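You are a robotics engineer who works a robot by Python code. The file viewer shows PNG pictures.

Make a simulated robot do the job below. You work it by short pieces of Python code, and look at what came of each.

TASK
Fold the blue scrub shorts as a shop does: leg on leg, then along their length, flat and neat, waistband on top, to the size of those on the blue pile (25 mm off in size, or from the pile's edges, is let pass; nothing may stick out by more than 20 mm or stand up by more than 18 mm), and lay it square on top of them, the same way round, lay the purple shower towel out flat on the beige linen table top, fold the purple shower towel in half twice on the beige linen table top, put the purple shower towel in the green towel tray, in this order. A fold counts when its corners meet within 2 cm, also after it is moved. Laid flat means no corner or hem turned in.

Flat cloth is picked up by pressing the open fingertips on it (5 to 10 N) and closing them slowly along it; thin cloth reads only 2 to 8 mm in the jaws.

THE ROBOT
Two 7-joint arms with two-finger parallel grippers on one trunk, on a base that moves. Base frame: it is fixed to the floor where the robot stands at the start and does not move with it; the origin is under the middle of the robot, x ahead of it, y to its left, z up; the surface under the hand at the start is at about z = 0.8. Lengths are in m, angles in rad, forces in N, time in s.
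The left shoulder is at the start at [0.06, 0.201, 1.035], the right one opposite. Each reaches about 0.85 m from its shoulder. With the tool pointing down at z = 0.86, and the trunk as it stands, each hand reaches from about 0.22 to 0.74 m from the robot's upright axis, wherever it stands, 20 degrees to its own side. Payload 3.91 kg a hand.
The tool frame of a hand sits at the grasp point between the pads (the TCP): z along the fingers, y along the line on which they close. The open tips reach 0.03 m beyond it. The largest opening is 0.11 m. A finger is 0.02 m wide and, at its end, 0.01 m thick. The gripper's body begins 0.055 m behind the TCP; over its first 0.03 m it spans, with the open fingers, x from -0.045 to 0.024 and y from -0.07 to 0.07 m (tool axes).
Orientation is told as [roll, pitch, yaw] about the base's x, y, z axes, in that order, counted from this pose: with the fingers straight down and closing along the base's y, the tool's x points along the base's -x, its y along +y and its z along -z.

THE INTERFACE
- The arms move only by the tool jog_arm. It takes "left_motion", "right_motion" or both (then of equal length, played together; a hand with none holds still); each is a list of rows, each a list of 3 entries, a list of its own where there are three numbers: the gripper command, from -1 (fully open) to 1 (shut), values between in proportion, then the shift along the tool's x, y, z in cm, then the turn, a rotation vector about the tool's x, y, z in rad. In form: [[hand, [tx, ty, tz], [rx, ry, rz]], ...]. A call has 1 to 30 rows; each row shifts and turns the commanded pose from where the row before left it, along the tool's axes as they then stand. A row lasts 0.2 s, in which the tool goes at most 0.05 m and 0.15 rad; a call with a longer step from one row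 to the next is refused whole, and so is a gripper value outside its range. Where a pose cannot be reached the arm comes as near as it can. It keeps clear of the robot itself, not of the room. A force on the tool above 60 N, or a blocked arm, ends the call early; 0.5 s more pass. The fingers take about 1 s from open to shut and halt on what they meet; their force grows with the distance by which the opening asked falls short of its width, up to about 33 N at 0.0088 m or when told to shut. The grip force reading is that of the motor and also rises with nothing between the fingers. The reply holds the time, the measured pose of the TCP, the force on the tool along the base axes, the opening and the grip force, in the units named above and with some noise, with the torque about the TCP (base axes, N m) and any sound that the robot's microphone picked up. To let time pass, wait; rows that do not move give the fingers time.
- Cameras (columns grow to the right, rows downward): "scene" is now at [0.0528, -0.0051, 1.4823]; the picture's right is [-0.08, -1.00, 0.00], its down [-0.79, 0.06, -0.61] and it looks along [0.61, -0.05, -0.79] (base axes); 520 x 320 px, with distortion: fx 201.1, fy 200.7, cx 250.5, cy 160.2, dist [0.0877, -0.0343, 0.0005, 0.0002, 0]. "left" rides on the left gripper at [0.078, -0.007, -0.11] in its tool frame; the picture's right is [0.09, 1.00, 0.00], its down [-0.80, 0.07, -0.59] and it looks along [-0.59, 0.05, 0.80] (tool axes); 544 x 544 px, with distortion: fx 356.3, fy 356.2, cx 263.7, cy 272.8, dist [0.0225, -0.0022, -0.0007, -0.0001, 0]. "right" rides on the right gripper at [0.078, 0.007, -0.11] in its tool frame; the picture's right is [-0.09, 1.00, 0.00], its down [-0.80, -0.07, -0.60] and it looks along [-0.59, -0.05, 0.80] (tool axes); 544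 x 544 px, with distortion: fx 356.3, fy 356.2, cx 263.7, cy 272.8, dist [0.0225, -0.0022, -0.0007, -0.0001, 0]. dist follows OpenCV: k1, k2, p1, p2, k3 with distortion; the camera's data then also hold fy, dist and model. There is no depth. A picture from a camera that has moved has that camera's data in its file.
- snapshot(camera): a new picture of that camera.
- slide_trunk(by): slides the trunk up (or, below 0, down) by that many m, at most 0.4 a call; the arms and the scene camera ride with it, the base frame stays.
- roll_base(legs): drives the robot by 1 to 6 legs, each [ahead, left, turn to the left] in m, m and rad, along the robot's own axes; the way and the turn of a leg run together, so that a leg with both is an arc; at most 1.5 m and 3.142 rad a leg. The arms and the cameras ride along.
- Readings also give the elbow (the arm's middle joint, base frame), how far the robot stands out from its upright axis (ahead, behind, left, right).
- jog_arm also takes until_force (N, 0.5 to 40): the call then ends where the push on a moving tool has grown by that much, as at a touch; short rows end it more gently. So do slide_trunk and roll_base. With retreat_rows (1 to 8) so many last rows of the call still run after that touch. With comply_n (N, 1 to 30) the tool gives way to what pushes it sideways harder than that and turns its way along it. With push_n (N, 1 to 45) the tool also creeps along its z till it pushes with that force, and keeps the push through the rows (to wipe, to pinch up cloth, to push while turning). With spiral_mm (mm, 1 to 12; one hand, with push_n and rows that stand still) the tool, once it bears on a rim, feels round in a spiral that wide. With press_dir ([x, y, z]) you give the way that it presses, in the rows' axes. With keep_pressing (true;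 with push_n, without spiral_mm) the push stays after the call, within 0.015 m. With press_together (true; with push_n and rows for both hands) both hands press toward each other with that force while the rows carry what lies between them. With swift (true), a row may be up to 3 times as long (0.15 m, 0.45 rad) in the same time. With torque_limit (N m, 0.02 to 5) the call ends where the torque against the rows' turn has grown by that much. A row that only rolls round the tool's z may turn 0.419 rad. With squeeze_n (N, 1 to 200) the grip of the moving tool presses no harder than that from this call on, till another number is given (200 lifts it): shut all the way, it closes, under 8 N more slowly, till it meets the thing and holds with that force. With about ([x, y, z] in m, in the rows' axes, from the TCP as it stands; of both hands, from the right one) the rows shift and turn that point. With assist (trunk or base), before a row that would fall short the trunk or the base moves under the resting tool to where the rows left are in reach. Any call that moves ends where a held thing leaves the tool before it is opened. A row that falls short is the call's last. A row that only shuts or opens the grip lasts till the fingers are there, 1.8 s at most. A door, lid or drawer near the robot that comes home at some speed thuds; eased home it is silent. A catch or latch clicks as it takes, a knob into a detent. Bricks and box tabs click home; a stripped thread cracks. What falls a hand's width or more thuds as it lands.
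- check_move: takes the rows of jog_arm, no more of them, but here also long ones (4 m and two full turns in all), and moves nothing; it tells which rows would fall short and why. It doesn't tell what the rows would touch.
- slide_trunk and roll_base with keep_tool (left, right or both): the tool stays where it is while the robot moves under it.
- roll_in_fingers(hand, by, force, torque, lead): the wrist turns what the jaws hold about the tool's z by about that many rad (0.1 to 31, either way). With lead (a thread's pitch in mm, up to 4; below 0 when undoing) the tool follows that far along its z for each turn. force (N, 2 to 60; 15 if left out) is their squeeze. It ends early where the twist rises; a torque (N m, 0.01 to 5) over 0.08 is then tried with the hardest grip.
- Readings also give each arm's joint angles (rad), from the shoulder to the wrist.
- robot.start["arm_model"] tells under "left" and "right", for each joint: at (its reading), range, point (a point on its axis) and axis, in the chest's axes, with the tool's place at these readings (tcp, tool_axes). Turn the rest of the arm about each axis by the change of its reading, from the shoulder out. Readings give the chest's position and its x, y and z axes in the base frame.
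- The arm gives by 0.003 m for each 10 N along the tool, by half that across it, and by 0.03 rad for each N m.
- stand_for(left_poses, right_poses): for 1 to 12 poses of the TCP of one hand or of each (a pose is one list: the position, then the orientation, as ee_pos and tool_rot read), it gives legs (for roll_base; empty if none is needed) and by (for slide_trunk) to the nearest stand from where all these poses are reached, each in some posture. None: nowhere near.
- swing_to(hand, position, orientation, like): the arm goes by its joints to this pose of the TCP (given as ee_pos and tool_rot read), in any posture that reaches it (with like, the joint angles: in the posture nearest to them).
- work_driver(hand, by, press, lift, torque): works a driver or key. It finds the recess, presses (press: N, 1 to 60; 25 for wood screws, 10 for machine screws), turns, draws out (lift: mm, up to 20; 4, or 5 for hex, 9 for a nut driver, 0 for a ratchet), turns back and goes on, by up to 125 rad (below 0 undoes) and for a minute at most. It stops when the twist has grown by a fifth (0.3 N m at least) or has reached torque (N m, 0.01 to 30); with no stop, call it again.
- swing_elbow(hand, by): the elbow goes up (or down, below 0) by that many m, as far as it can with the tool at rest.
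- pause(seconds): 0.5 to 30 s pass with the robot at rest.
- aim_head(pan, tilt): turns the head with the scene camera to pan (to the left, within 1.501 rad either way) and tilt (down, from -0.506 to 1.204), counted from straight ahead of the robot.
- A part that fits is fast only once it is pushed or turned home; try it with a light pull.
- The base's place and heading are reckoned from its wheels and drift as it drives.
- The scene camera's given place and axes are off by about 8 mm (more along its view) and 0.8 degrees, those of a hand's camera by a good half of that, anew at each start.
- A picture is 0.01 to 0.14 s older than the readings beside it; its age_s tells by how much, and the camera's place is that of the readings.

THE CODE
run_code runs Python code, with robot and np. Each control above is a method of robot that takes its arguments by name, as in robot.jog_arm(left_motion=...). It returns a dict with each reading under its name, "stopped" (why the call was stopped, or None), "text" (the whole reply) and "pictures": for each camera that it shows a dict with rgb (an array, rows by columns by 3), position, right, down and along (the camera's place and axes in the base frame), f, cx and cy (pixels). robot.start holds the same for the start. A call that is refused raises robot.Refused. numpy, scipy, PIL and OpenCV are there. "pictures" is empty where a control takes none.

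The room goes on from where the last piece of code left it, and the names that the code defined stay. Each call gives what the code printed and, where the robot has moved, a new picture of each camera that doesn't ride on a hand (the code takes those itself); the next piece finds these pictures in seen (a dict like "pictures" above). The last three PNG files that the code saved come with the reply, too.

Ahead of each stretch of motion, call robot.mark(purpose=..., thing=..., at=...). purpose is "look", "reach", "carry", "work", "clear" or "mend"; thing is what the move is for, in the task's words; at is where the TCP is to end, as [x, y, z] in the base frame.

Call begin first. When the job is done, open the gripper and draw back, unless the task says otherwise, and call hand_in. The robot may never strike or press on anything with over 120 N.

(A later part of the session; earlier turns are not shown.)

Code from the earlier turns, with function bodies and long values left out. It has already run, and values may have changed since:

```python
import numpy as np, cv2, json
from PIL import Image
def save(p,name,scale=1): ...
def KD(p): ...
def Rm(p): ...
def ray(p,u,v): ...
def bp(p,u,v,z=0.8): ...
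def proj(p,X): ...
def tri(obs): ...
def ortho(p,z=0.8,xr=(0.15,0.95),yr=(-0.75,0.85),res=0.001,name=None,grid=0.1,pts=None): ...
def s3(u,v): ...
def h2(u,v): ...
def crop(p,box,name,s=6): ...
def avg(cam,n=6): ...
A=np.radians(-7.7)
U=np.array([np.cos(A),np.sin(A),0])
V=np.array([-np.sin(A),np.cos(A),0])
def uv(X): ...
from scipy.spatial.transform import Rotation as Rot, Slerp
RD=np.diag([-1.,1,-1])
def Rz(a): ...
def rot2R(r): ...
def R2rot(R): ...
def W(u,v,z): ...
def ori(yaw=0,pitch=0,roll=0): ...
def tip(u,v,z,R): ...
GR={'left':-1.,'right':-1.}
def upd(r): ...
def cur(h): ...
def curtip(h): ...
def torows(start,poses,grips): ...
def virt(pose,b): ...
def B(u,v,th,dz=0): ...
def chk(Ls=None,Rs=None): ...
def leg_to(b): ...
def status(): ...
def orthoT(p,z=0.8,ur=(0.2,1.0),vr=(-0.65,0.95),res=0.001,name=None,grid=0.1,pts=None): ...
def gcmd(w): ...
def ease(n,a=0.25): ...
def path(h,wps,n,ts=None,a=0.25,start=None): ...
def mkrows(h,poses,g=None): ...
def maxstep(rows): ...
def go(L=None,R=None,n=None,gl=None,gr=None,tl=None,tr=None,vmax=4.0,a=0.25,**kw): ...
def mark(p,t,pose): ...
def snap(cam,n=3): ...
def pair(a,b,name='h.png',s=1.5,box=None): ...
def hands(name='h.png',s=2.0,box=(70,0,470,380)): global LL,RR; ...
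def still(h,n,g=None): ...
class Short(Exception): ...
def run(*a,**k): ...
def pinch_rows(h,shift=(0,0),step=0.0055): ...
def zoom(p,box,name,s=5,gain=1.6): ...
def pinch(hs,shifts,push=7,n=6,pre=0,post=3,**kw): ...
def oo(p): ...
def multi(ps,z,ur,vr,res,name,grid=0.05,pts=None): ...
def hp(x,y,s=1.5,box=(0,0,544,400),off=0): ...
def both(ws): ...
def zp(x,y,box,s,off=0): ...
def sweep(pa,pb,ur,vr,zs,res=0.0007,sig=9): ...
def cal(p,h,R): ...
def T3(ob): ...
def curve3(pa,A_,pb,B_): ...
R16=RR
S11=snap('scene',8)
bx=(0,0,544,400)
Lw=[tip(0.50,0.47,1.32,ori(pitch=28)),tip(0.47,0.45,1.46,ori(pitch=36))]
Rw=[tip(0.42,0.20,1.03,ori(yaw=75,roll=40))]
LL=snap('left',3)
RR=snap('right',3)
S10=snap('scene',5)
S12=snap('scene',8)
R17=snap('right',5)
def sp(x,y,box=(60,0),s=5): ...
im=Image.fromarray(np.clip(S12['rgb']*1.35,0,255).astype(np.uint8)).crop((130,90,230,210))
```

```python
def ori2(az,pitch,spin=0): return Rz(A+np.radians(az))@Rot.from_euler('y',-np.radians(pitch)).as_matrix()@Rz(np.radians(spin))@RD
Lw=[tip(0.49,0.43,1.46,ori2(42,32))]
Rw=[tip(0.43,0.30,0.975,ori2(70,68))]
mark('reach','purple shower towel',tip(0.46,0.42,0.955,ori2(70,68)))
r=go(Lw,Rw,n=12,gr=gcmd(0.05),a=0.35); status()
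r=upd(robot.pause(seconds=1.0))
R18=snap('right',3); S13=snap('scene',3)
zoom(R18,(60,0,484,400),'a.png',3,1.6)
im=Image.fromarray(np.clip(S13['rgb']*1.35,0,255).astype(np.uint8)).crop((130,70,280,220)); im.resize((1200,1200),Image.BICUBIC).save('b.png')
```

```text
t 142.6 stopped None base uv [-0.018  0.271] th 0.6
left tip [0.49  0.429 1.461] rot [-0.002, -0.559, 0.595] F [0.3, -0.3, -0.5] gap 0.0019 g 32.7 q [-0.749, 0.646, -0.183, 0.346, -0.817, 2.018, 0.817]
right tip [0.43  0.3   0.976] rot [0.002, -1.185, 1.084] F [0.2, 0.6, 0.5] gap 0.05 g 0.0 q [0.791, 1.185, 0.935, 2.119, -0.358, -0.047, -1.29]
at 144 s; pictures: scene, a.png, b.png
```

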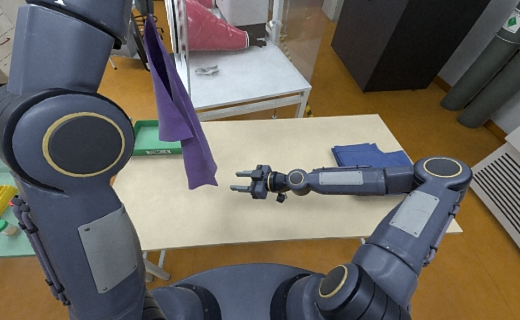

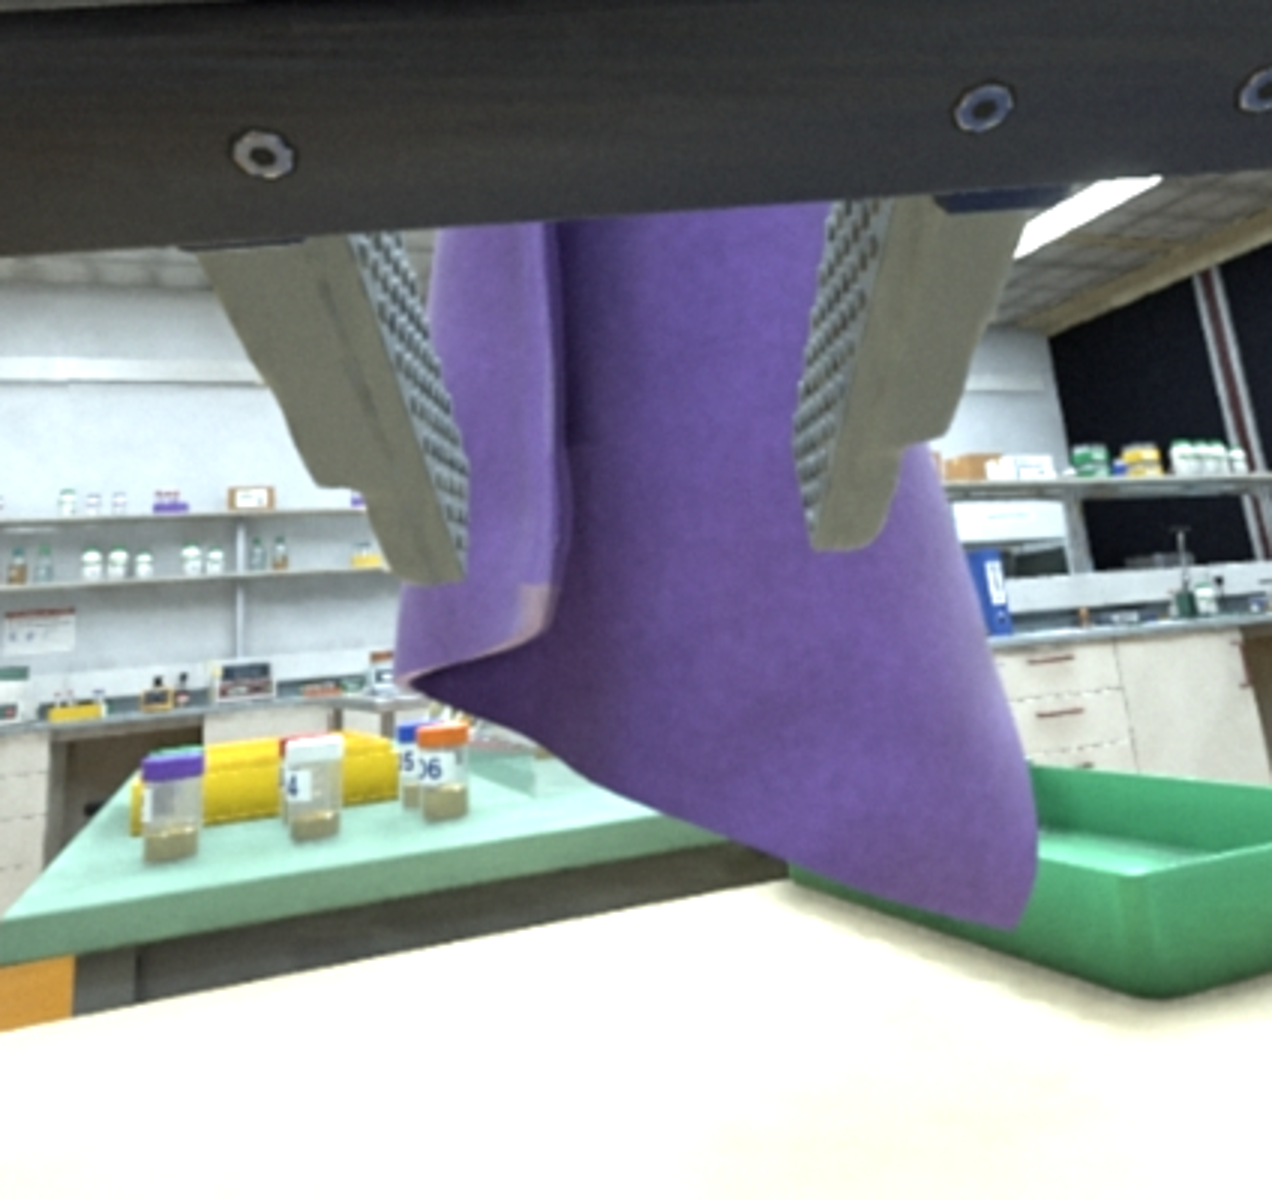

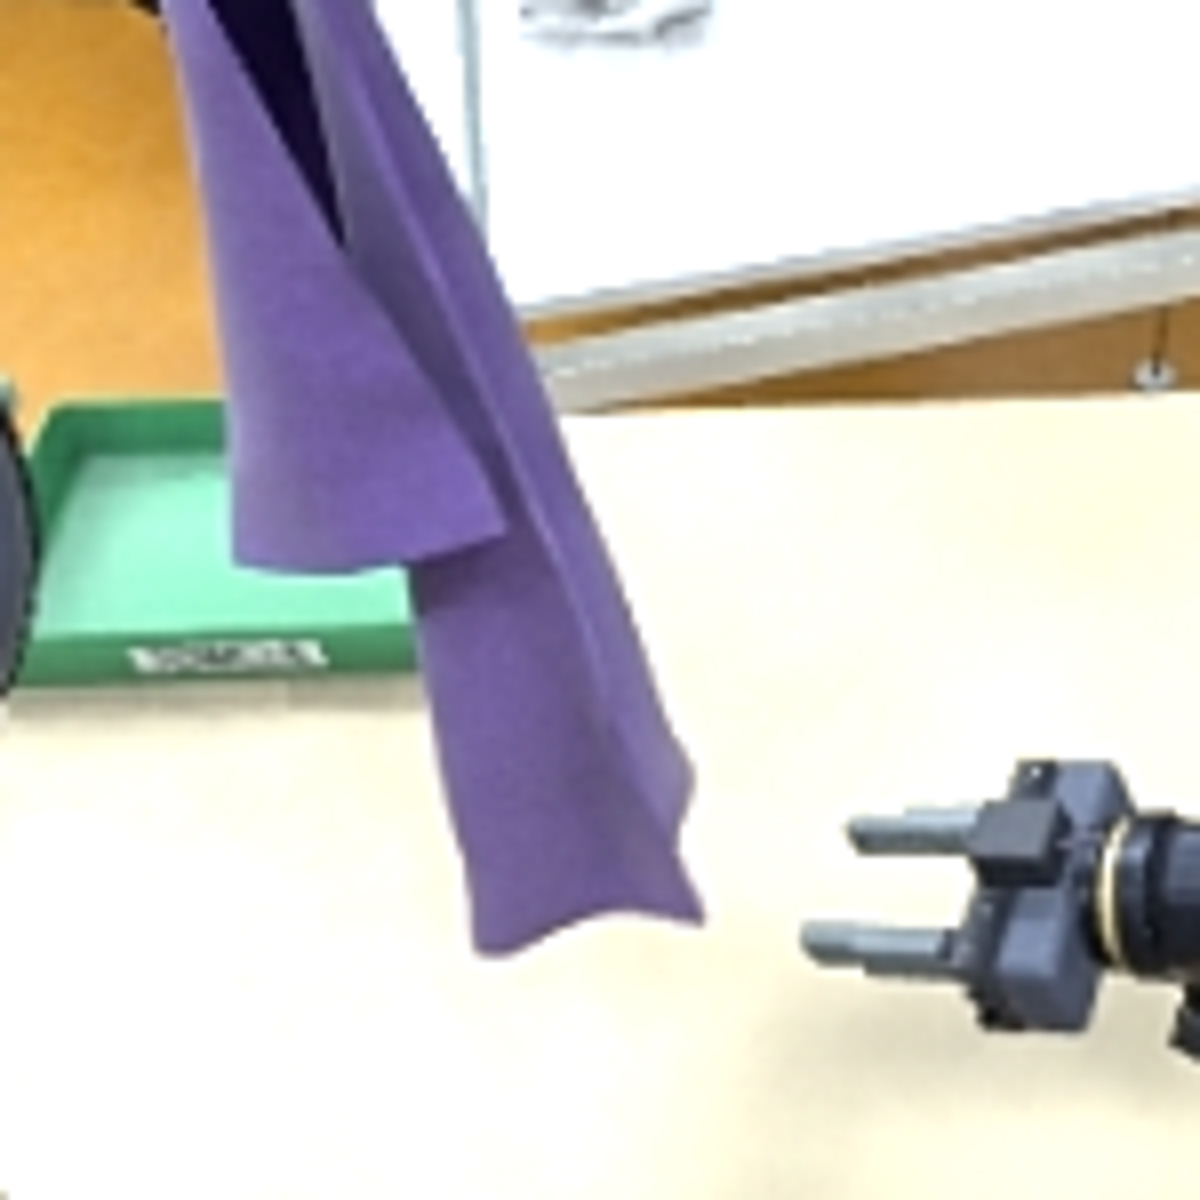

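```python
p,Rt=cur('right')
tips=[p+Rt@np.array([0,s*0.03,0.03]) for s in (1,-1)]
o=np.array([sp(803,938,(130,70),8),sp(846,830,(130,70),8)]); pr_=proj(S13,tips); print(o,pr_,o-pr_)
off=(o-pr_).mean(0)
bx=(60,0,484,400)
for nm,a,c in [('B',(537,590),(706,925)),('fold',(398,682),(485,958)),('mid',(535,635),(620,912))]:
    print(nm,T3([(R18,*zp(*a,bx,3)),(S13,*(np.array(sp(*c,(130,70),8))-off))]))
R19=snap('right',2); zoom(R19,(200,130,400,330),'a.png',5,1.6)
```

```text
[[229.9375 186.8125]
 [235.3125 173.3125]] [[230.54462133 185.61459194]
 [236.01242866 172.01457199]] [[-0.60712133  1.19790806]
 [-0.69992866  1.29792801]]
B (array([0.425, 0.353, 0.965]), [array([ 8.8, -5.7]), array([ 0.4, -1.6])])
fold (array([0.418, 0.454, 0.952]), [array([ 1.4, -0.9]), array([ 0. , -0.4])])
mid (array([0.437, 0.394, 0.958]), [array([ 5.3, -3.5]), array([ 0.3, -1.1])])
at 147 s; pictures: a.png
```

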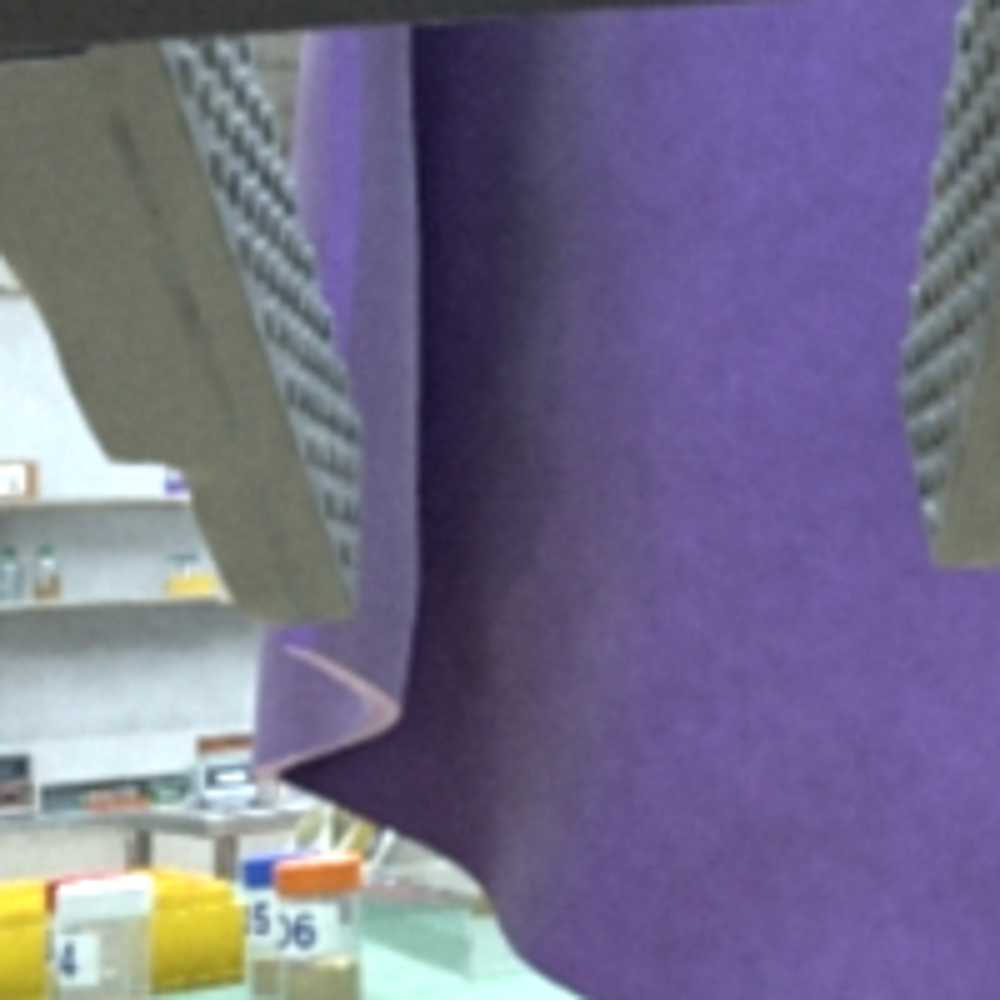

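```python
r=upd(robot.pause(seconds=5.0))
ims=[];seq=[]
for i in range(4):
    a=snap('right',1); s=snap('scene',1); seq.append((a,s))
    zoom(a,(220,130,420,330),'/tmp/t.png',2,1.6)
    im=Image.fromarray(np.clip(s['rgb']*1.35,0,255).astype(np.uint8)).crop((170,145,250,205)).resize((400,300),Image.BICUBIC)
    ims.append(np.vstack([np.array(Image.open('/tmp/t.png')),np.array(im)]))
    r=upd(robot.pause(seconds=0.5))
Image.fromarray(np.hstack(ims)).save('a.png'); status()
```

```text
t 157.7 stopped None base uv [-0.018  0.271] th 0.6
left tip [0.49  0.429 1.461] rot [-0.004, -0.559, 0.595] F [0.2, -0.3, -0.4] gap 0.0019 g 32.8 q [-0.749, 0.646, -0.183, 0.347, -0.817, 2.018, 0.819]
right tip [0.43  0.3   0.976] rot [0.002, -1.185, 1.084] F [0.2, 0.5, 0.2] gap 0.05 g 0.0 q [0.791, 1.185, 0.935, 2.119, -0.358, -0.047, -1.29]
at 158 s; pictures: scene, t.png, a.png
```

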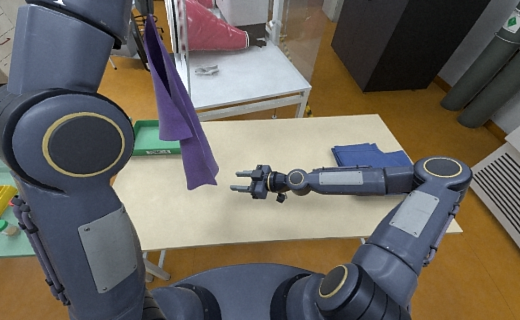

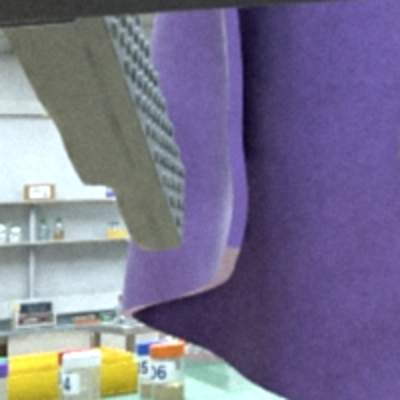

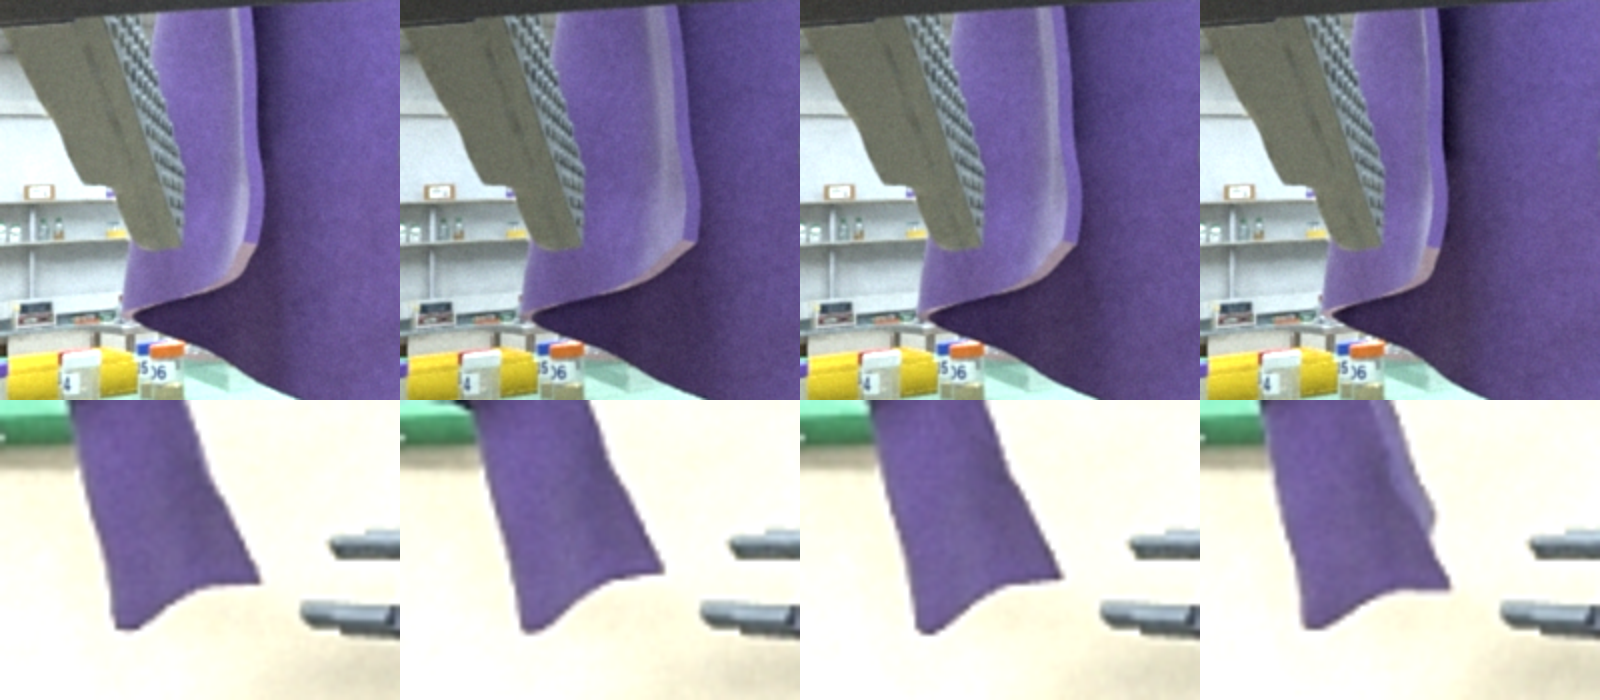

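```python
bx=(220,130,420,330); Bs=[]
for (a,s),q,c in zip(seq,[(250,243),(290,242),(270,242),(232,248)],[(261,183),(264,173),(263,178),(251,191)]):
    X,e=tri([(a,*zp(*q,bx,2)),(s,*(np.array(sp(*c,(170,145),5))-off))]); print(uv(X),e); Bs.append(X)
Bm=np.mean(Bs,0); p,Rt=cur('right'); print(uv(Bm),(Rt.T@(Bm-p)).round(4))
```

```text
[0.432 0.34  0.969] [array([ 0.6, -0.5]), array([ 0. , -0.1])]
[0.442 0.338 0.968] [array([ 2. , -1.4]), array([ 0.1, -0.4])]
[0.437 0.339 0.969] [array([ 1.3, -0.9]), array([ 0.1, -0.2])]
[0.428 0.347 0.968] [array([ 2.4, -1.6]), array([ 0.1, -0.4])]
[0.434 0.341 0.968] [-0.0082  0.0095  0.0694]
at 158 s; pictures: none, as the robot has not moved
```

```python
p,Rt=cur('right'); tgt=(p+Rt@np.array([-0.021,0.009,0.064]),Rt)
mark('reach','purple shower towel',tgt)
r=go(None,[(p+Rt@np.array([-0.015,0.008,0.025]),Rt),tgt],n=6,gr=gcmd(0.042))
RR=snap('right',1); zoom(RR,(140,100,420,340),'a.png',3,1.6)
rows=[[gcmd(w),[0,0,0],[0,0,0]] for w in [0.02,0,0,0]]
r=upd(robot.jog_arm(right_motion=rows)); GR['right']=1.; status()
RR=snap('right',2); zoom(RR,(140,100,420,340),'b.png',3,1.6)
Image.fromarray(np.hstack([np.array(Image.open(k)) for k in ('a.png','b.png')])).save('c.png')
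```

```text
t 160.9 stopped None base uv [-0.018  0.271] th 0.6
left tip [0.491 0.43  1.461] rot [-0.004, -0.559, 0.595] F [0.3, -0.2, -0.5] gap 0.0019 g 33.1 q [-0.749, 0.644, -0.183, 0.347, -0.817, 2.018, 0.819]
right tip [0.444 0.367 0.971] rot [0.011, -1.185, 1.075] F [-0.1, 0.4, 0.4] gap 0.0029 g 33.2 q [0.536, 1.232, 0.853, 2.025, -0.302, -0.176, -1.241]
at 161 s; pictures: scene, a.png, b.png, c.png
```

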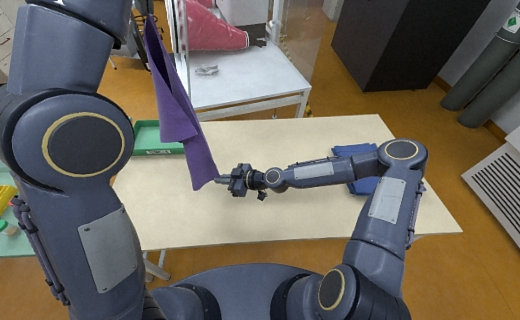

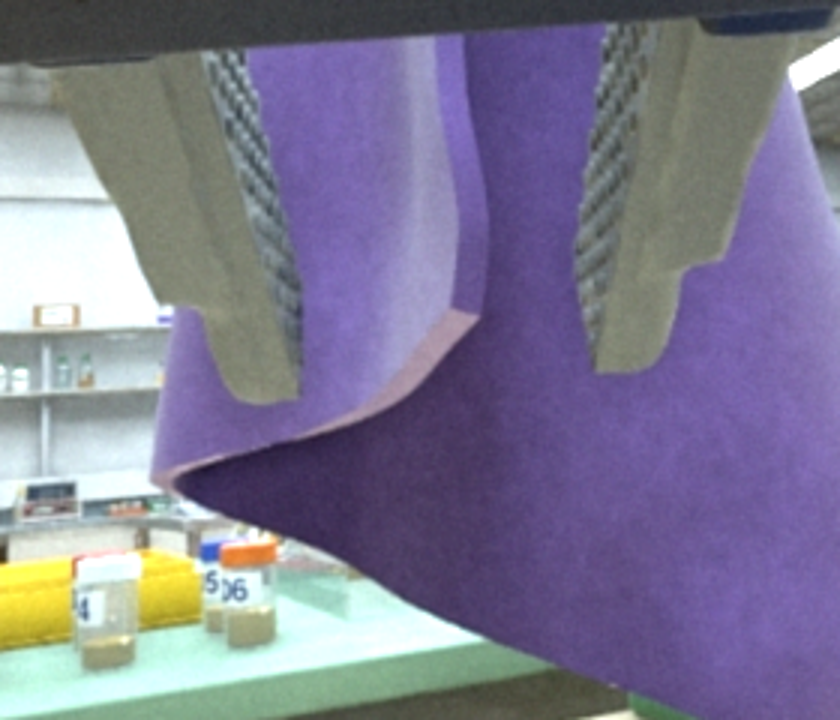

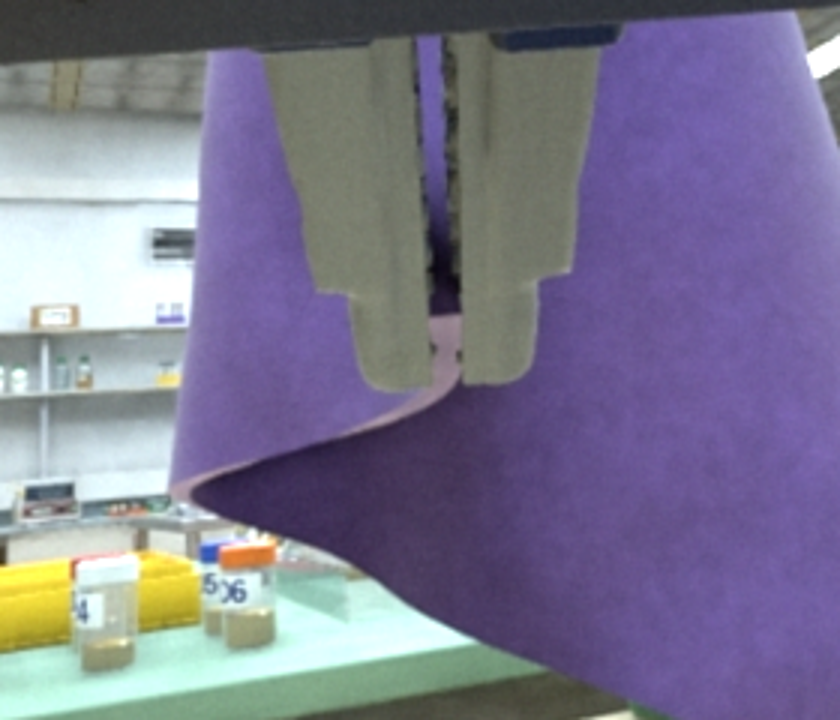

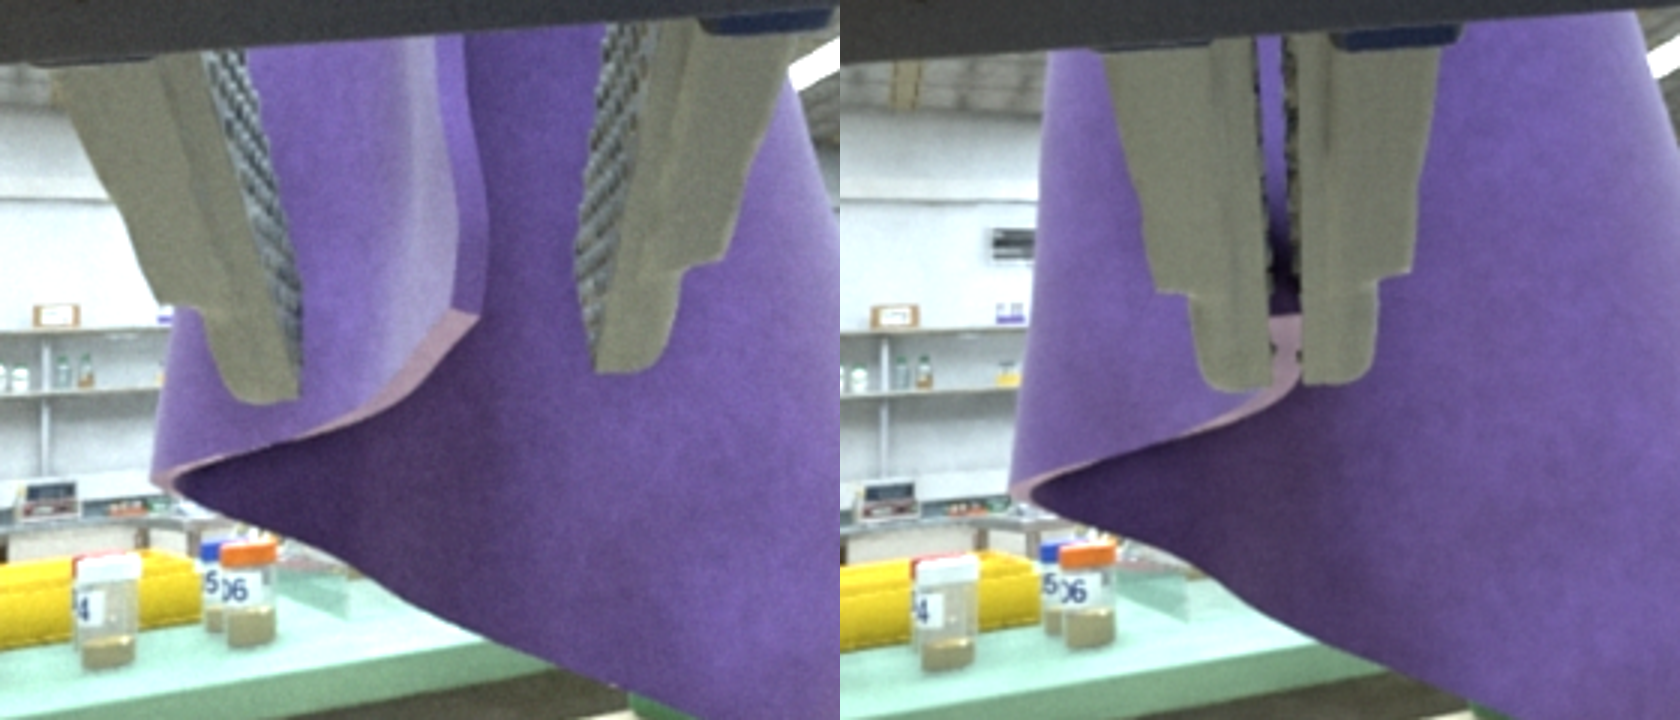

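```python
tl_,tr_=[cur(h)[0]+0.03*cur(h)[1][:,2] for h in ('left','right')]
tl_,tr_=np.array([tl_@U,tl_@V,tl_[2]]),np.array([tr_@U,tr_@V,tr_[2]])
c0=(tl_+tr_)/2; d0=(tl_-tr_); h0_=np.linalg.norm(d0)/2; d0/=2*h0_
c1=np.array([0.60,0.225,1.19]); d1=np.array([0,1.,0])
oLf=ori(yaw=90,pitch=15,roll=-42); oRf=ori(yaw=90,pitch=15,roll=-5)
sL=Slerp([0,1],Rot.from_matrix([cur('left')[1],oLf])); sR=Slerp([0,1],Rot.from_matrix([cur('right')[1],oRf]))
om=np.arccos(d0@d1); Lp=[];Rp=[]
for s in ease(22,0.3):
    s=min(s,1.); d=(np.sin((1-s)*om)*d0+np.sin(s*om)*d1)/np.sin(om); c=c0+(c1-c0)*s+np.array([0,0,0.035*np.sin(np.pi*s)]); hh=h0_+(0.236-h0_)*min(1,s*5)
    Lp.append(tip(*(c+d*hh),sL(s).as_matrix())); Rp.append(tip(*(c-d*hh),sR(s).as_matrix()))
run(Lp,Rp,dry=True)
```

```text
CHECK: left hand would fall short: row 4, 5, 6, 7, 8, 9 (row 4: joint 6 at its end (1 is at the shoulder); short by 0.008 m and 0.052 rad; another posture of the arm reaches the last pose; with assist the robot looks for a place from which the rows are in reach) [(np.float64(2.976514281426381), np.float64(0.09977940659732061)), (np.float64(3.4458230703400234), np.float64(0.08415045169335915))]
at 162 s; pictures: scene
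```

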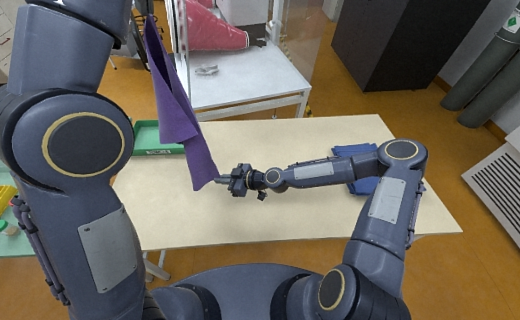

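```python
import inspect
status()
s=snap('scene',3)
from PIL import Image
Image.fromarray(s['rgb']).resize((1560,960),Image.LANCZOS).save('sc.png')
```

```text
t 160.9 stopped None base uv [-0.018  0.271] th 0.6
left tip [0.491 0.43  1.461] rot [-0.004, -0.559, 0.595] F [0.3, -0.2, -0.5] gap 0.0019 g 33.1 q [-0.749, 0.644, -0.183, 0.347, -0.817, 2.018, 0.819]
right tip [0.444 0.367 0.971] rot [0.011, -1.185, 1.075] F [-0.1, 0.4, 0.4] gap 0.0029 g 33.2 q [0.536, 1.232, 0.853, 2.025, -0.302, -0.176, -1.241]
at 162 s; pictures: sc.png
```

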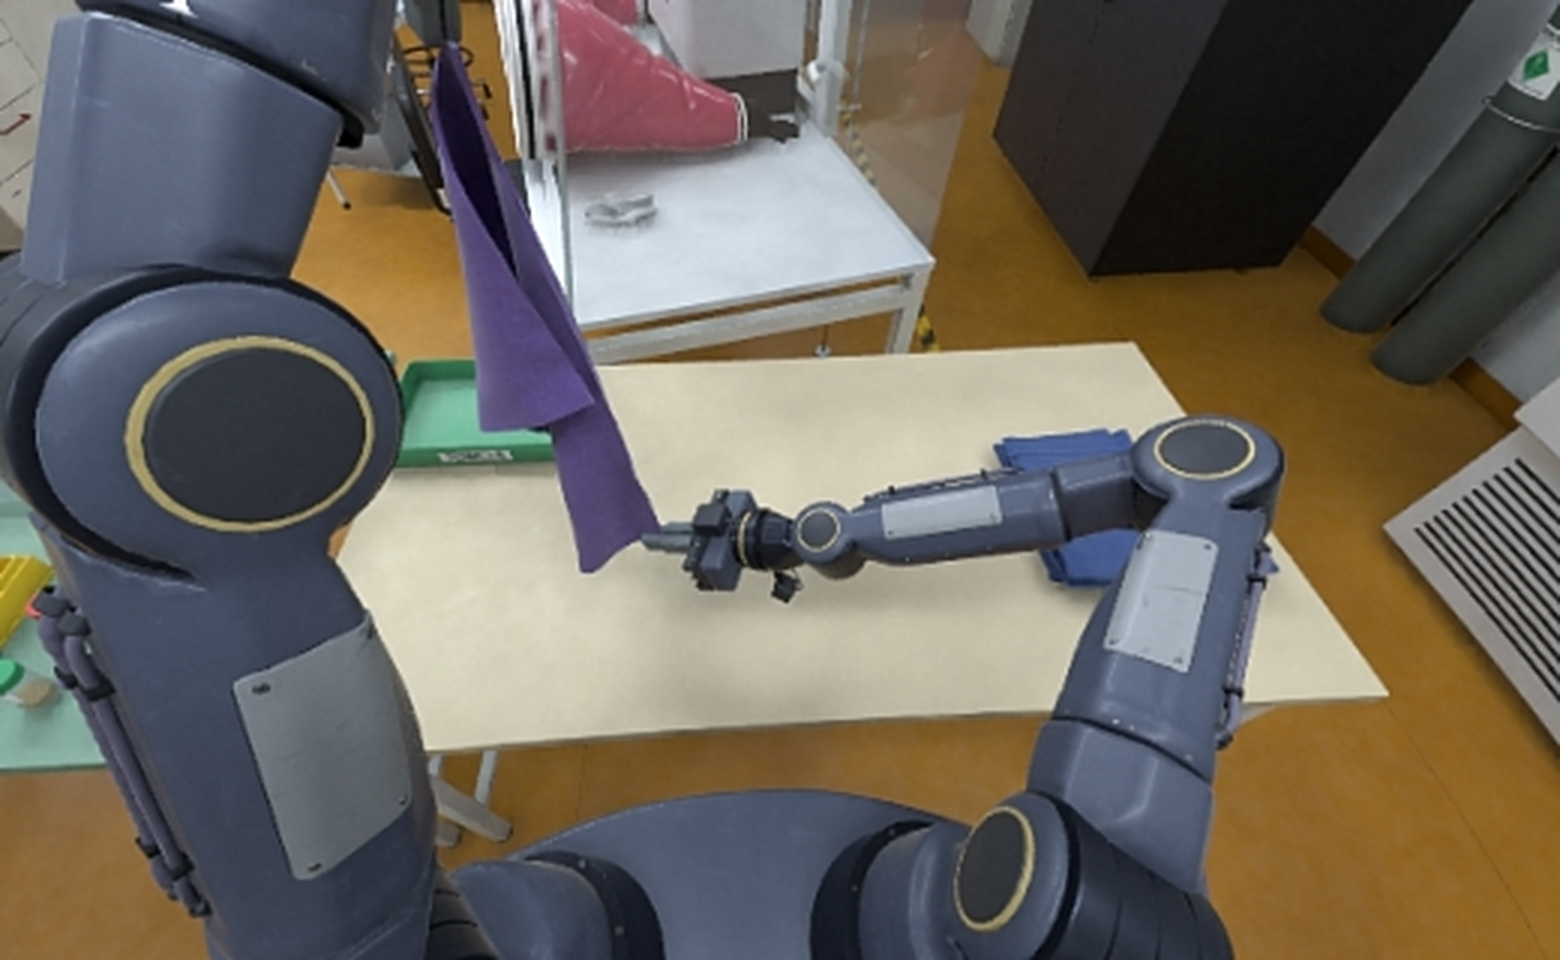

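```python
hands('h.png',1.6,(0,0,544,544))
for a_,b_ in zip(Lp,Rp):
    print(np.round(uv(a_[0]+0.03*a_[1][:,2]),3), np.round(Rz(-A)@a_[1][:,2],2), np.round(Rz(-A)@a_[1][:,1],2),' | ',np.round(uv(b_[0]+0.03*b_[1][:,2]),3), np.round(Rz(-A)@b_[1][:,2],2), np.round(Rz(-A)@b_[1][:,1],2))
```

```text
[0.491 0.43  1.461] [ 0.4   0.35 -0.85] [-0.67  0.74 -0.01]  |  [0.445 0.364 0.972] [ 0.32  0.87 -0.38] [-0.94  0.34  0.  ]
[0.493 0.433 1.461] [ 0.39  0.33 -0.86] [-0.68  0.74 -0.02]  |  [0.447 0.357 0.975] [ 0.31  0.86 -0.4 ] [-0.94  0.34 -0.  ]
[0.496 0.437 1.46 ] [ 0.38  0.31 -0.87] [-0.69  0.72 -0.04]  |  [0.45  0.344 0.98 ] [ 0.31  0.85 -0.43] [-0.94  0.34 -0.02]
[0.5   0.442 1.458] [ 0.36  0.28 -0.89] [-0.71  0.7  -0.06]  |  [0.455 0.327 0.987] [ 0.31  0.83 -0.46] [-0.94  0.33 -0.03]
[0.505 0.449 1.455] [ 0.34  0.24 -0.91] [-0.73  0.68 -0.09]  |  [0.462 0.305 0.998] [ 0.3   0.81 -0.51] [-0.95  0.32 -0.05]
[0.512 0.456 1.449] [ 0.32  0.19 -0.93] [-0.76  0.64 -0.13]  |  [0.47  0.279 1.011] [ 0.3   0.77 -0.56] [-0.95  0.31 -0.07]
[0.519 0.464 1.443] [ 0.29  0.12 -0.95] [-0.79  0.59 -0.17]  |  [0.479 0.249 1.025] [ 0.29  0.73 -0.62] [-0.95  0.29 -0.1 ]
[0.527 0.472 1.435] [ 0.27  0.06 -0.96] [-0.82  0.53 -0.2 ]  |  [0.489 0.218 1.039] [ 0.28  0.67 -0.68] [-0.95  0.27 -0.12]
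[0.534 0.479 1.424] [ 0.25 -0.01 -0.97] [-0.85  0.48 -0.23]  |  [0.499 0.189 1.053] [ 0.28  0.62 -0.74] [-0.96  0.25 -0.15]
[0.541 0.485 1.41 ] [ 0.24 -0.09 -0.97] [-0.87  0.41 -0.25]  |  [0.509 0.161 1.068] [ 0.27  0.56 -0.78] [-0.96  0.23 -0.17]
[0.548 0.489 1.393] [ 0.23 -0.16 -0.96] [-0.9   0.35 -0.27]  |  [0.519 0.134 1.083] [ 0.27  0.49 -0.83] [-0.96  0.21 -0.19]
[0.555 0.491 1.374] [ 0.22 -0.23 -0.95] [-0.92  0.28 -0.28]  |  [0.529 0.109 1.098] [ 0.26  0.42 -0.87] [-0.96  0.18 -0.21]
[0.562 0.492 1.352] [ 0.21 -0.3  -0.93] [-0.93  0.21 -0.28]  |  [0.539 0.086 1.112] [ 0.26  0.35 -0.9 ] [-0.96  0.15 -0.22]
[0.569 0.491 1.327] [ 0.21 -0.37 -0.91] [-0.95  0.14 -0.28]  |  [0.55  0.064 1.126] [ 0.26  0.28 -0.92] [-0.96  0.12 -0.23]
[0.576 0.489 1.3  ] [ 0.22 -0.43 -0.88] [-0.96  0.07 -0.27]  |  [0.56  0.045 1.14 ] [ 0.26  0.2  -0.94] [-0.97  0.09 -0.24]
[0.582 0.484 1.272] [ 0.22 -0.49 -0.84] [-0.97  0.01 -0.26]  |  [0.571 0.027 1.154] [ 0.26  0.13 -0.96] [-0.97  0.06 -0.25]
[0.588 0.479 1.248] [ 0.23 -0.54 -0.81] [-0.97 -0.05 -0.24]  |  [0.58  0.014 1.165] [ 0.26  0.06 -0.96] [-0.97  0.04 -0.25]
[0.592 0.473 1.227] [ 0.24 -0.58 -0.78] [-0.97 -0.1  -0.23]  |  [0.587 0.004 1.174] [ 0.26  0.01 -0.97] [-0.97  0.02 -0.26]
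[0.596 0.468 1.211] [ 0.25 -0.61 -0.75] [-0.97 -0.13 -0.21]  |  [ 0.593 -0.003  1.181] [ 0.26 -0.03 -0.97] [-0.97 -0.   -0.26]
[0.598 0.464 1.199] [ 0.25 -0.63 -0.73] [-0.97 -0.15 -0.2 ]  |  [ 0.597 -0.008  1.186] [ 0.26 -0.06 -0.96] [-0.97 -0.01 -0.26]
[0.6   0.462 1.192] [ 0.26 -0.64 -0.72] [-0.97 -0.17 -0.19]  |  [ 0.599 -0.01   1.189] [ 0.26 -0.08 -0.96] [-0.97 -0.02 -0.26]
[0.6   0.461 1.19 ] [ 0.26 -0.65 -0.72] [-0.97 -0.17 -0.19]  |  [ 0.6   -0.011  1.19 ] [ 0.26 -0.08 -0.96] [-0.97 -0.02 -0.26]
at 162 s; pictures: h.png
```

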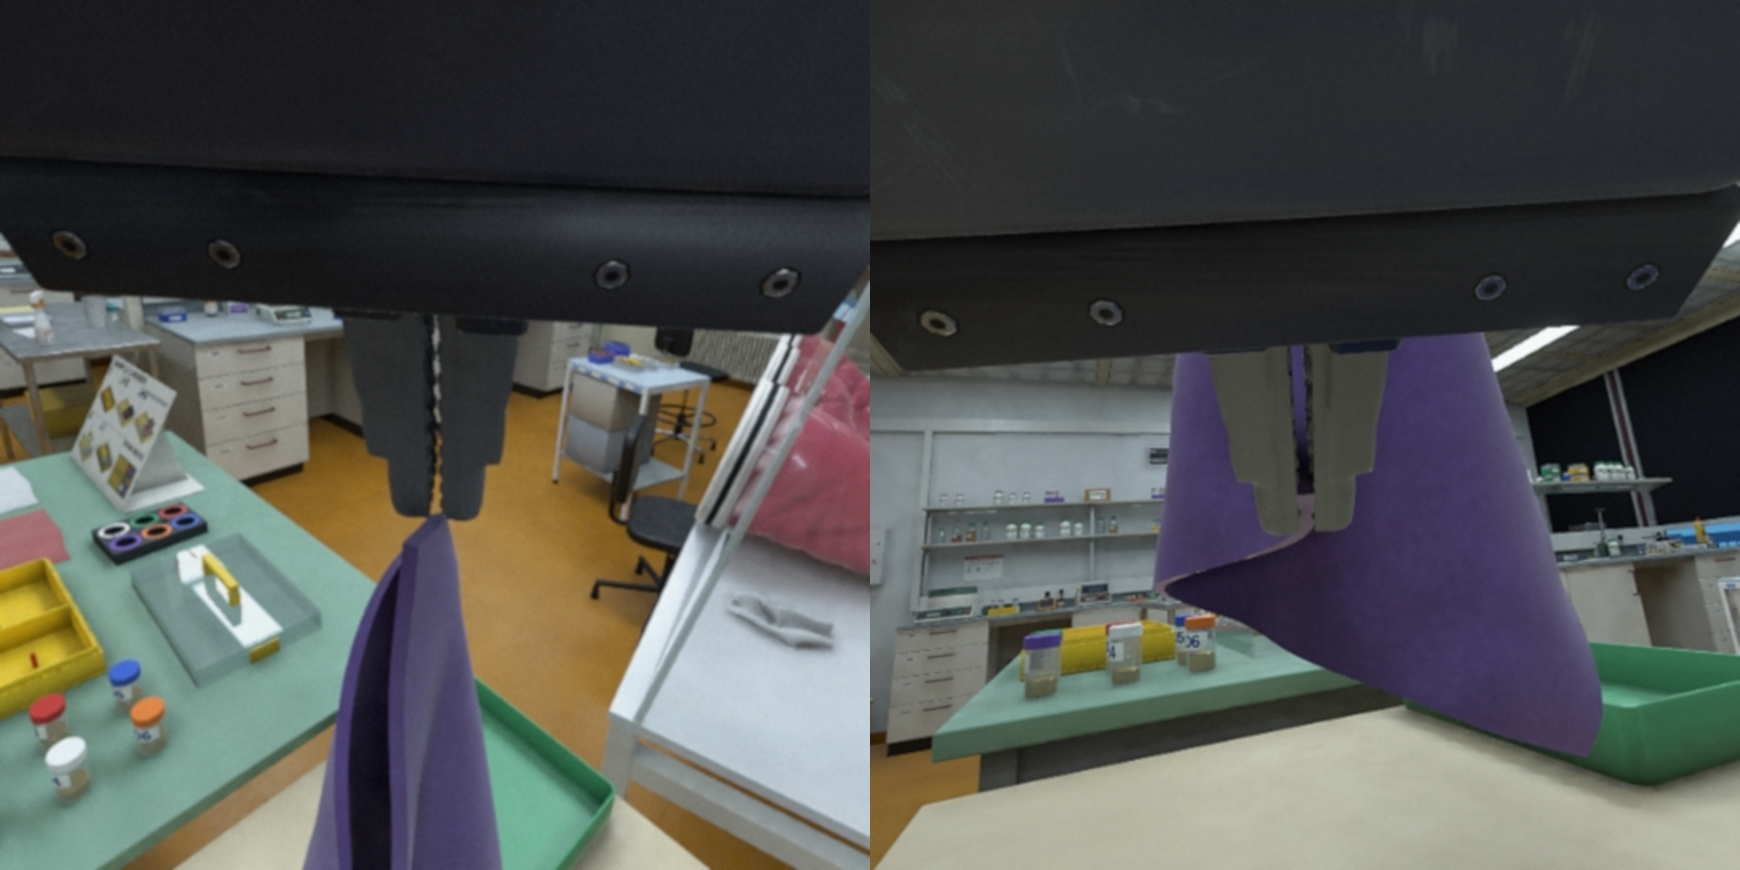

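```python
TL0=np.array(curtip('left'));TR0=np.array(curtip('right'));print(TL0,TR0)
RL0=cur('left')[1];RR0=cur('right')[1]
def swingplan(c1,oLf,oRf,n=24,bump=0.025,extra=18,hd=0.236):
    c0=(TL0+TR0)/2; d0=(TL0-TR0); h0=np.linalg.norm(d0)/2; d0/=2*h0; d1=np.array([0,1.,0])
    om=np.arccos(d0@d1); sL=Slerp([0,1],Rot.from_matrix([RL0,oLf])); sR=Slerp([0,1],Rot.from_matrix([RR0,oRf]))
    Lp=[];Rp=[]
    for s in np.clip(ease(n,0.25),0,1):
        d=(np.sin((1-s)*om)*d0+np.sin(s*om)*d1)/np.sin(om)
        c=c0+(np.array(c1)-c0)*s+np.array([0,0,bump*np.sin(np.pi*s)])
        h=h0+(hd-h0)*min(1,s*3)
        E=Rot.from_rotvec(-np.radians(extra)*np.sin(np.pi*s**0.7)*V).as_matrix()
        Lp.append(tip(*(c+h*d),E@sL(s).as_matrix())); Rp.append(tip(*(c-h*d),sR(s).as_matrix()))
    return Lp,Rp
oLf=ori(yaw=90,pitch=15,roll=-42); oRf=ori(yaw=90,pitch=15,roll=-5)
for ex in [8,14,20]:
    Lp,Rp=swingplan((0.66,0.225,1.17),oLf,oRf,extra=ex)
    print(ex); run(Lp,Rp,dry=True)
for a_,b_ in zip(Lp,Rp):
    print(np.round(uv(a_[0]+0.03*a_[1][:,2]),3), np.round(Rz(-A)@a_[1][:,2],2), np.round(Rz(-A)@a_[1][:,1],2),' | ',np.round(uv(b_[0]+0.03*b_[1][:,2]),3), np.round(Rz(-A)@b_[1][:,2],2))
```

```text
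[0.491 0.43  1.461] [0.444 0.367 0.971]
8
CHECK: every row is in reach [(np.float64(2.684274769175372), np.float64(0.08996542109567084)), (np.float64(3.051653300088951), np.float64(0.07210872039043761))]
14
CHECK: every row is in reach [(np.float64(2.6843618984503683), np.float64(0.09505798523132208)), (np.float64(3.051653300088951), np.float64(0.07210872039043761))]
20
CHECK: every row is in reach [(np.float64(2.681880236384581), np.float64(0.10140186579671079)), (np.float64(3.051653300088951), np.float64(0.07210872039043761))]
[0.492 0.431 1.461] [ 0.42  0.35 -0.84] [-0.67  0.74 -0.02]  |  [0.445 0.365 0.972] [ 0.32  0.87 -0.38]
[0.494 0.433 1.46 ] [ 0.45  0.33 -0.83] [-0.67  0.74 -0.06]  |  [0.448 0.357 0.973] [ 0.31  0.86 -0.4 ]
[0.499 0.437 1.459] [ 0.48  0.32 -0.82] [-0.68  0.73 -0.12]  |  [0.452 0.345 0.976] [ 0.31  0.85 -0.42]
[0.505 0.443 1.456] [ 0.51  0.29 -0.81] [-0.68  0.71 -0.18]  |  [0.459 0.329 0.981] [ 0.31  0.83 -0.46]
[0.512 0.449 1.452] [ 0.54  0.25 -0.81] [-0.69  0.68 -0.25]  |  [0.467 0.308 0.987] [ 0.3   0.81 -0.5 ]
[0.521 0.457 1.446] [ 0.56  0.2  -0.8 ] [-0.69  0.65 -0.32]  |  [0.478 0.283 0.996] [ 0.3   0.78 -0.55]
[0.531 0.464 1.437] [ 0.57  0.14 -0.81] [-0.7   0.6  -0.39]  |  [0.49  0.256 1.006] [ 0.29  0.74 -0.61]
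[0.541 0.47  1.427] [ 0.58  0.09 -0.81] [-0.7   0.56 -0.44]  |  [0.501 0.23  1.018] [ 0.29  0.7  -0.66]
[0.55  0.476 1.415] [ 0.58  0.03 -0.82] [-0.71  0.51 -0.49]  |  [0.513 0.206 1.03 ] [ 0.28  0.65 -0.71]
[0.56  0.481 1.403] [ 0.56 -0.03 -0.82] [-0.72  0.46 -0.52]  |  [0.525 0.181 1.04 ] [ 0.28  0.6  -0.75]
[0.569 0.485 1.389] [ 0.55 -0.1  -0.83] [-0.74  0.4  -0.53]  |  [0.537 0.157 1.051] [ 0.27  0.55 -0.79]
[0.579 0.489 1.373] [ 0.52 -0.16 -0.84] [-0.76  0.35 -0.54]  |  [0.549 0.135 1.063] [ 0.27  0.49 -0.83]
[0.588 0.491 1.356] [ 0.49 -0.22 -0.84] [-0.79  0.29 -0.54]  |  [0.561 0.113 1.074] [ 0.26  0.43 -0.86]
[0.597 0.492 1.336] [ 0.46 -0.28 -0.84] [-0.82  0.23 -0.53]  |  [0.573 0.093 1.086] [ 0.26  0.37 -0.89]
[0.606 0.492 1.316] [ 0.43 -0.34 -0.84] [-0.85  0.17 -0.5 ]  |  [0.585 0.074 1.098] [ 0.26  0.31 -0.91]
[0.615 0.49  1.294] [ 0.39 -0.4  -0.83] [-0.87  0.11 -0.47]  |  [0.598 0.056 1.11 ] [ 0.26  0.25 -0.93]
[0.624 0.488 1.27 ] [ 0.36 -0.45 -0.82] [-0.9   0.05 -0.43]  |  [0.61  0.04  1.122] [ 0.26  0.18 -0.95]
[0.633 0.483 1.246] [ 0.33 -0.5  -0.8 ] [-0.93 -0.   -0.38]  |  [0.623 0.025 1.134] [ 0.26  0.12 -0.96]
[0.641 0.478 1.223] [ 0.3  -0.55 -0.78] [-0.94 -0.06 -0.33]  |  [0.634 0.012 1.145] [ 0.26  0.06 -0.96]
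[0.648 0.473 1.204] [ 0.28 -0.59 -0.76] [-0.95 -0.1  -0.28]  |  [0.643 0.003 1.154] [ 0.26  0.   -0.97]
[0.653 0.468 1.189] [ 0.27 -0.61 -0.74] [-0.96 -0.13 -0.24]  |  [ 0.651 -0.003  1.161] [ 0.26 -0.03 -0.97]
[0.657 0.464 1.179] [ 0.26 -0.63 -0.73] [-0.96 -0.16 -0.22]  |  [ 0.656 -0.008  1.166] [ 0.26 -0.06 -0.96]
[0.659 0.462 1.172] [ 0.26 -0.64 -0.72] [-0.97 -0.17 -0.2 ]  |  [ 0.659 -0.01   1.169] [ 0.26 -0.08 -0.96]
[0.66  0.461 1.17 ] [ 0.26 -0.65 -0.72] [-0.97 -0.17 -0.19]  |  [ 0.66  -0.011  1.17 ] [ 0.26 -0.08 -0.96]
at 162 s; pictures: scene
```

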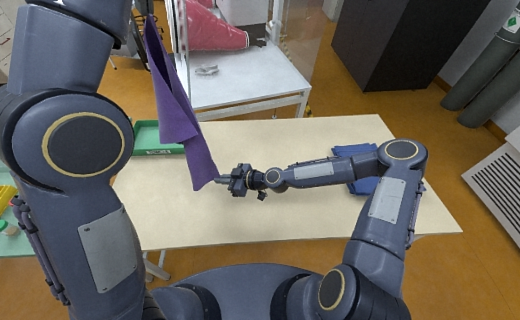

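```python
Lp,Rp=swingplan((0.66,0.225,1.18),oLf,oRf,extra=12,bump=0.035)
mark('carry','purple shower towel',Lp[-1])
r=run(Lp,Rp); status()
s=snap('scene',3); Image.fromarray(s['rgb']).resize((1560,960),Image.LANCZOS).save('sc.png')
hands('h.png',1.6,(0,0,544,544))
```

```text
t 167.0 stopped None base uv [-0.018  0.271] th 0.6
left tip [0.66  0.462 1.179] rot [-0.26, 0.733, 1.44] F [-0.1, 0.0, -0.6] gap 0.0019 g 32.9 q [0.164, 0.822, 0.183, 0.726, 0.258, 1.358, 1.536]
right tip [ 0.662 -0.009  1.18 ] rot [-0.265, 0.084, 1.438] F [0.2, 0.3, -0.6] gap 0.0028 g 33.4 q [0.112, 0.824, 0.48, 0.66, -0.815, 1.506, -1.461]
at 168 s; pictures: scene, sc.png, h.png
```

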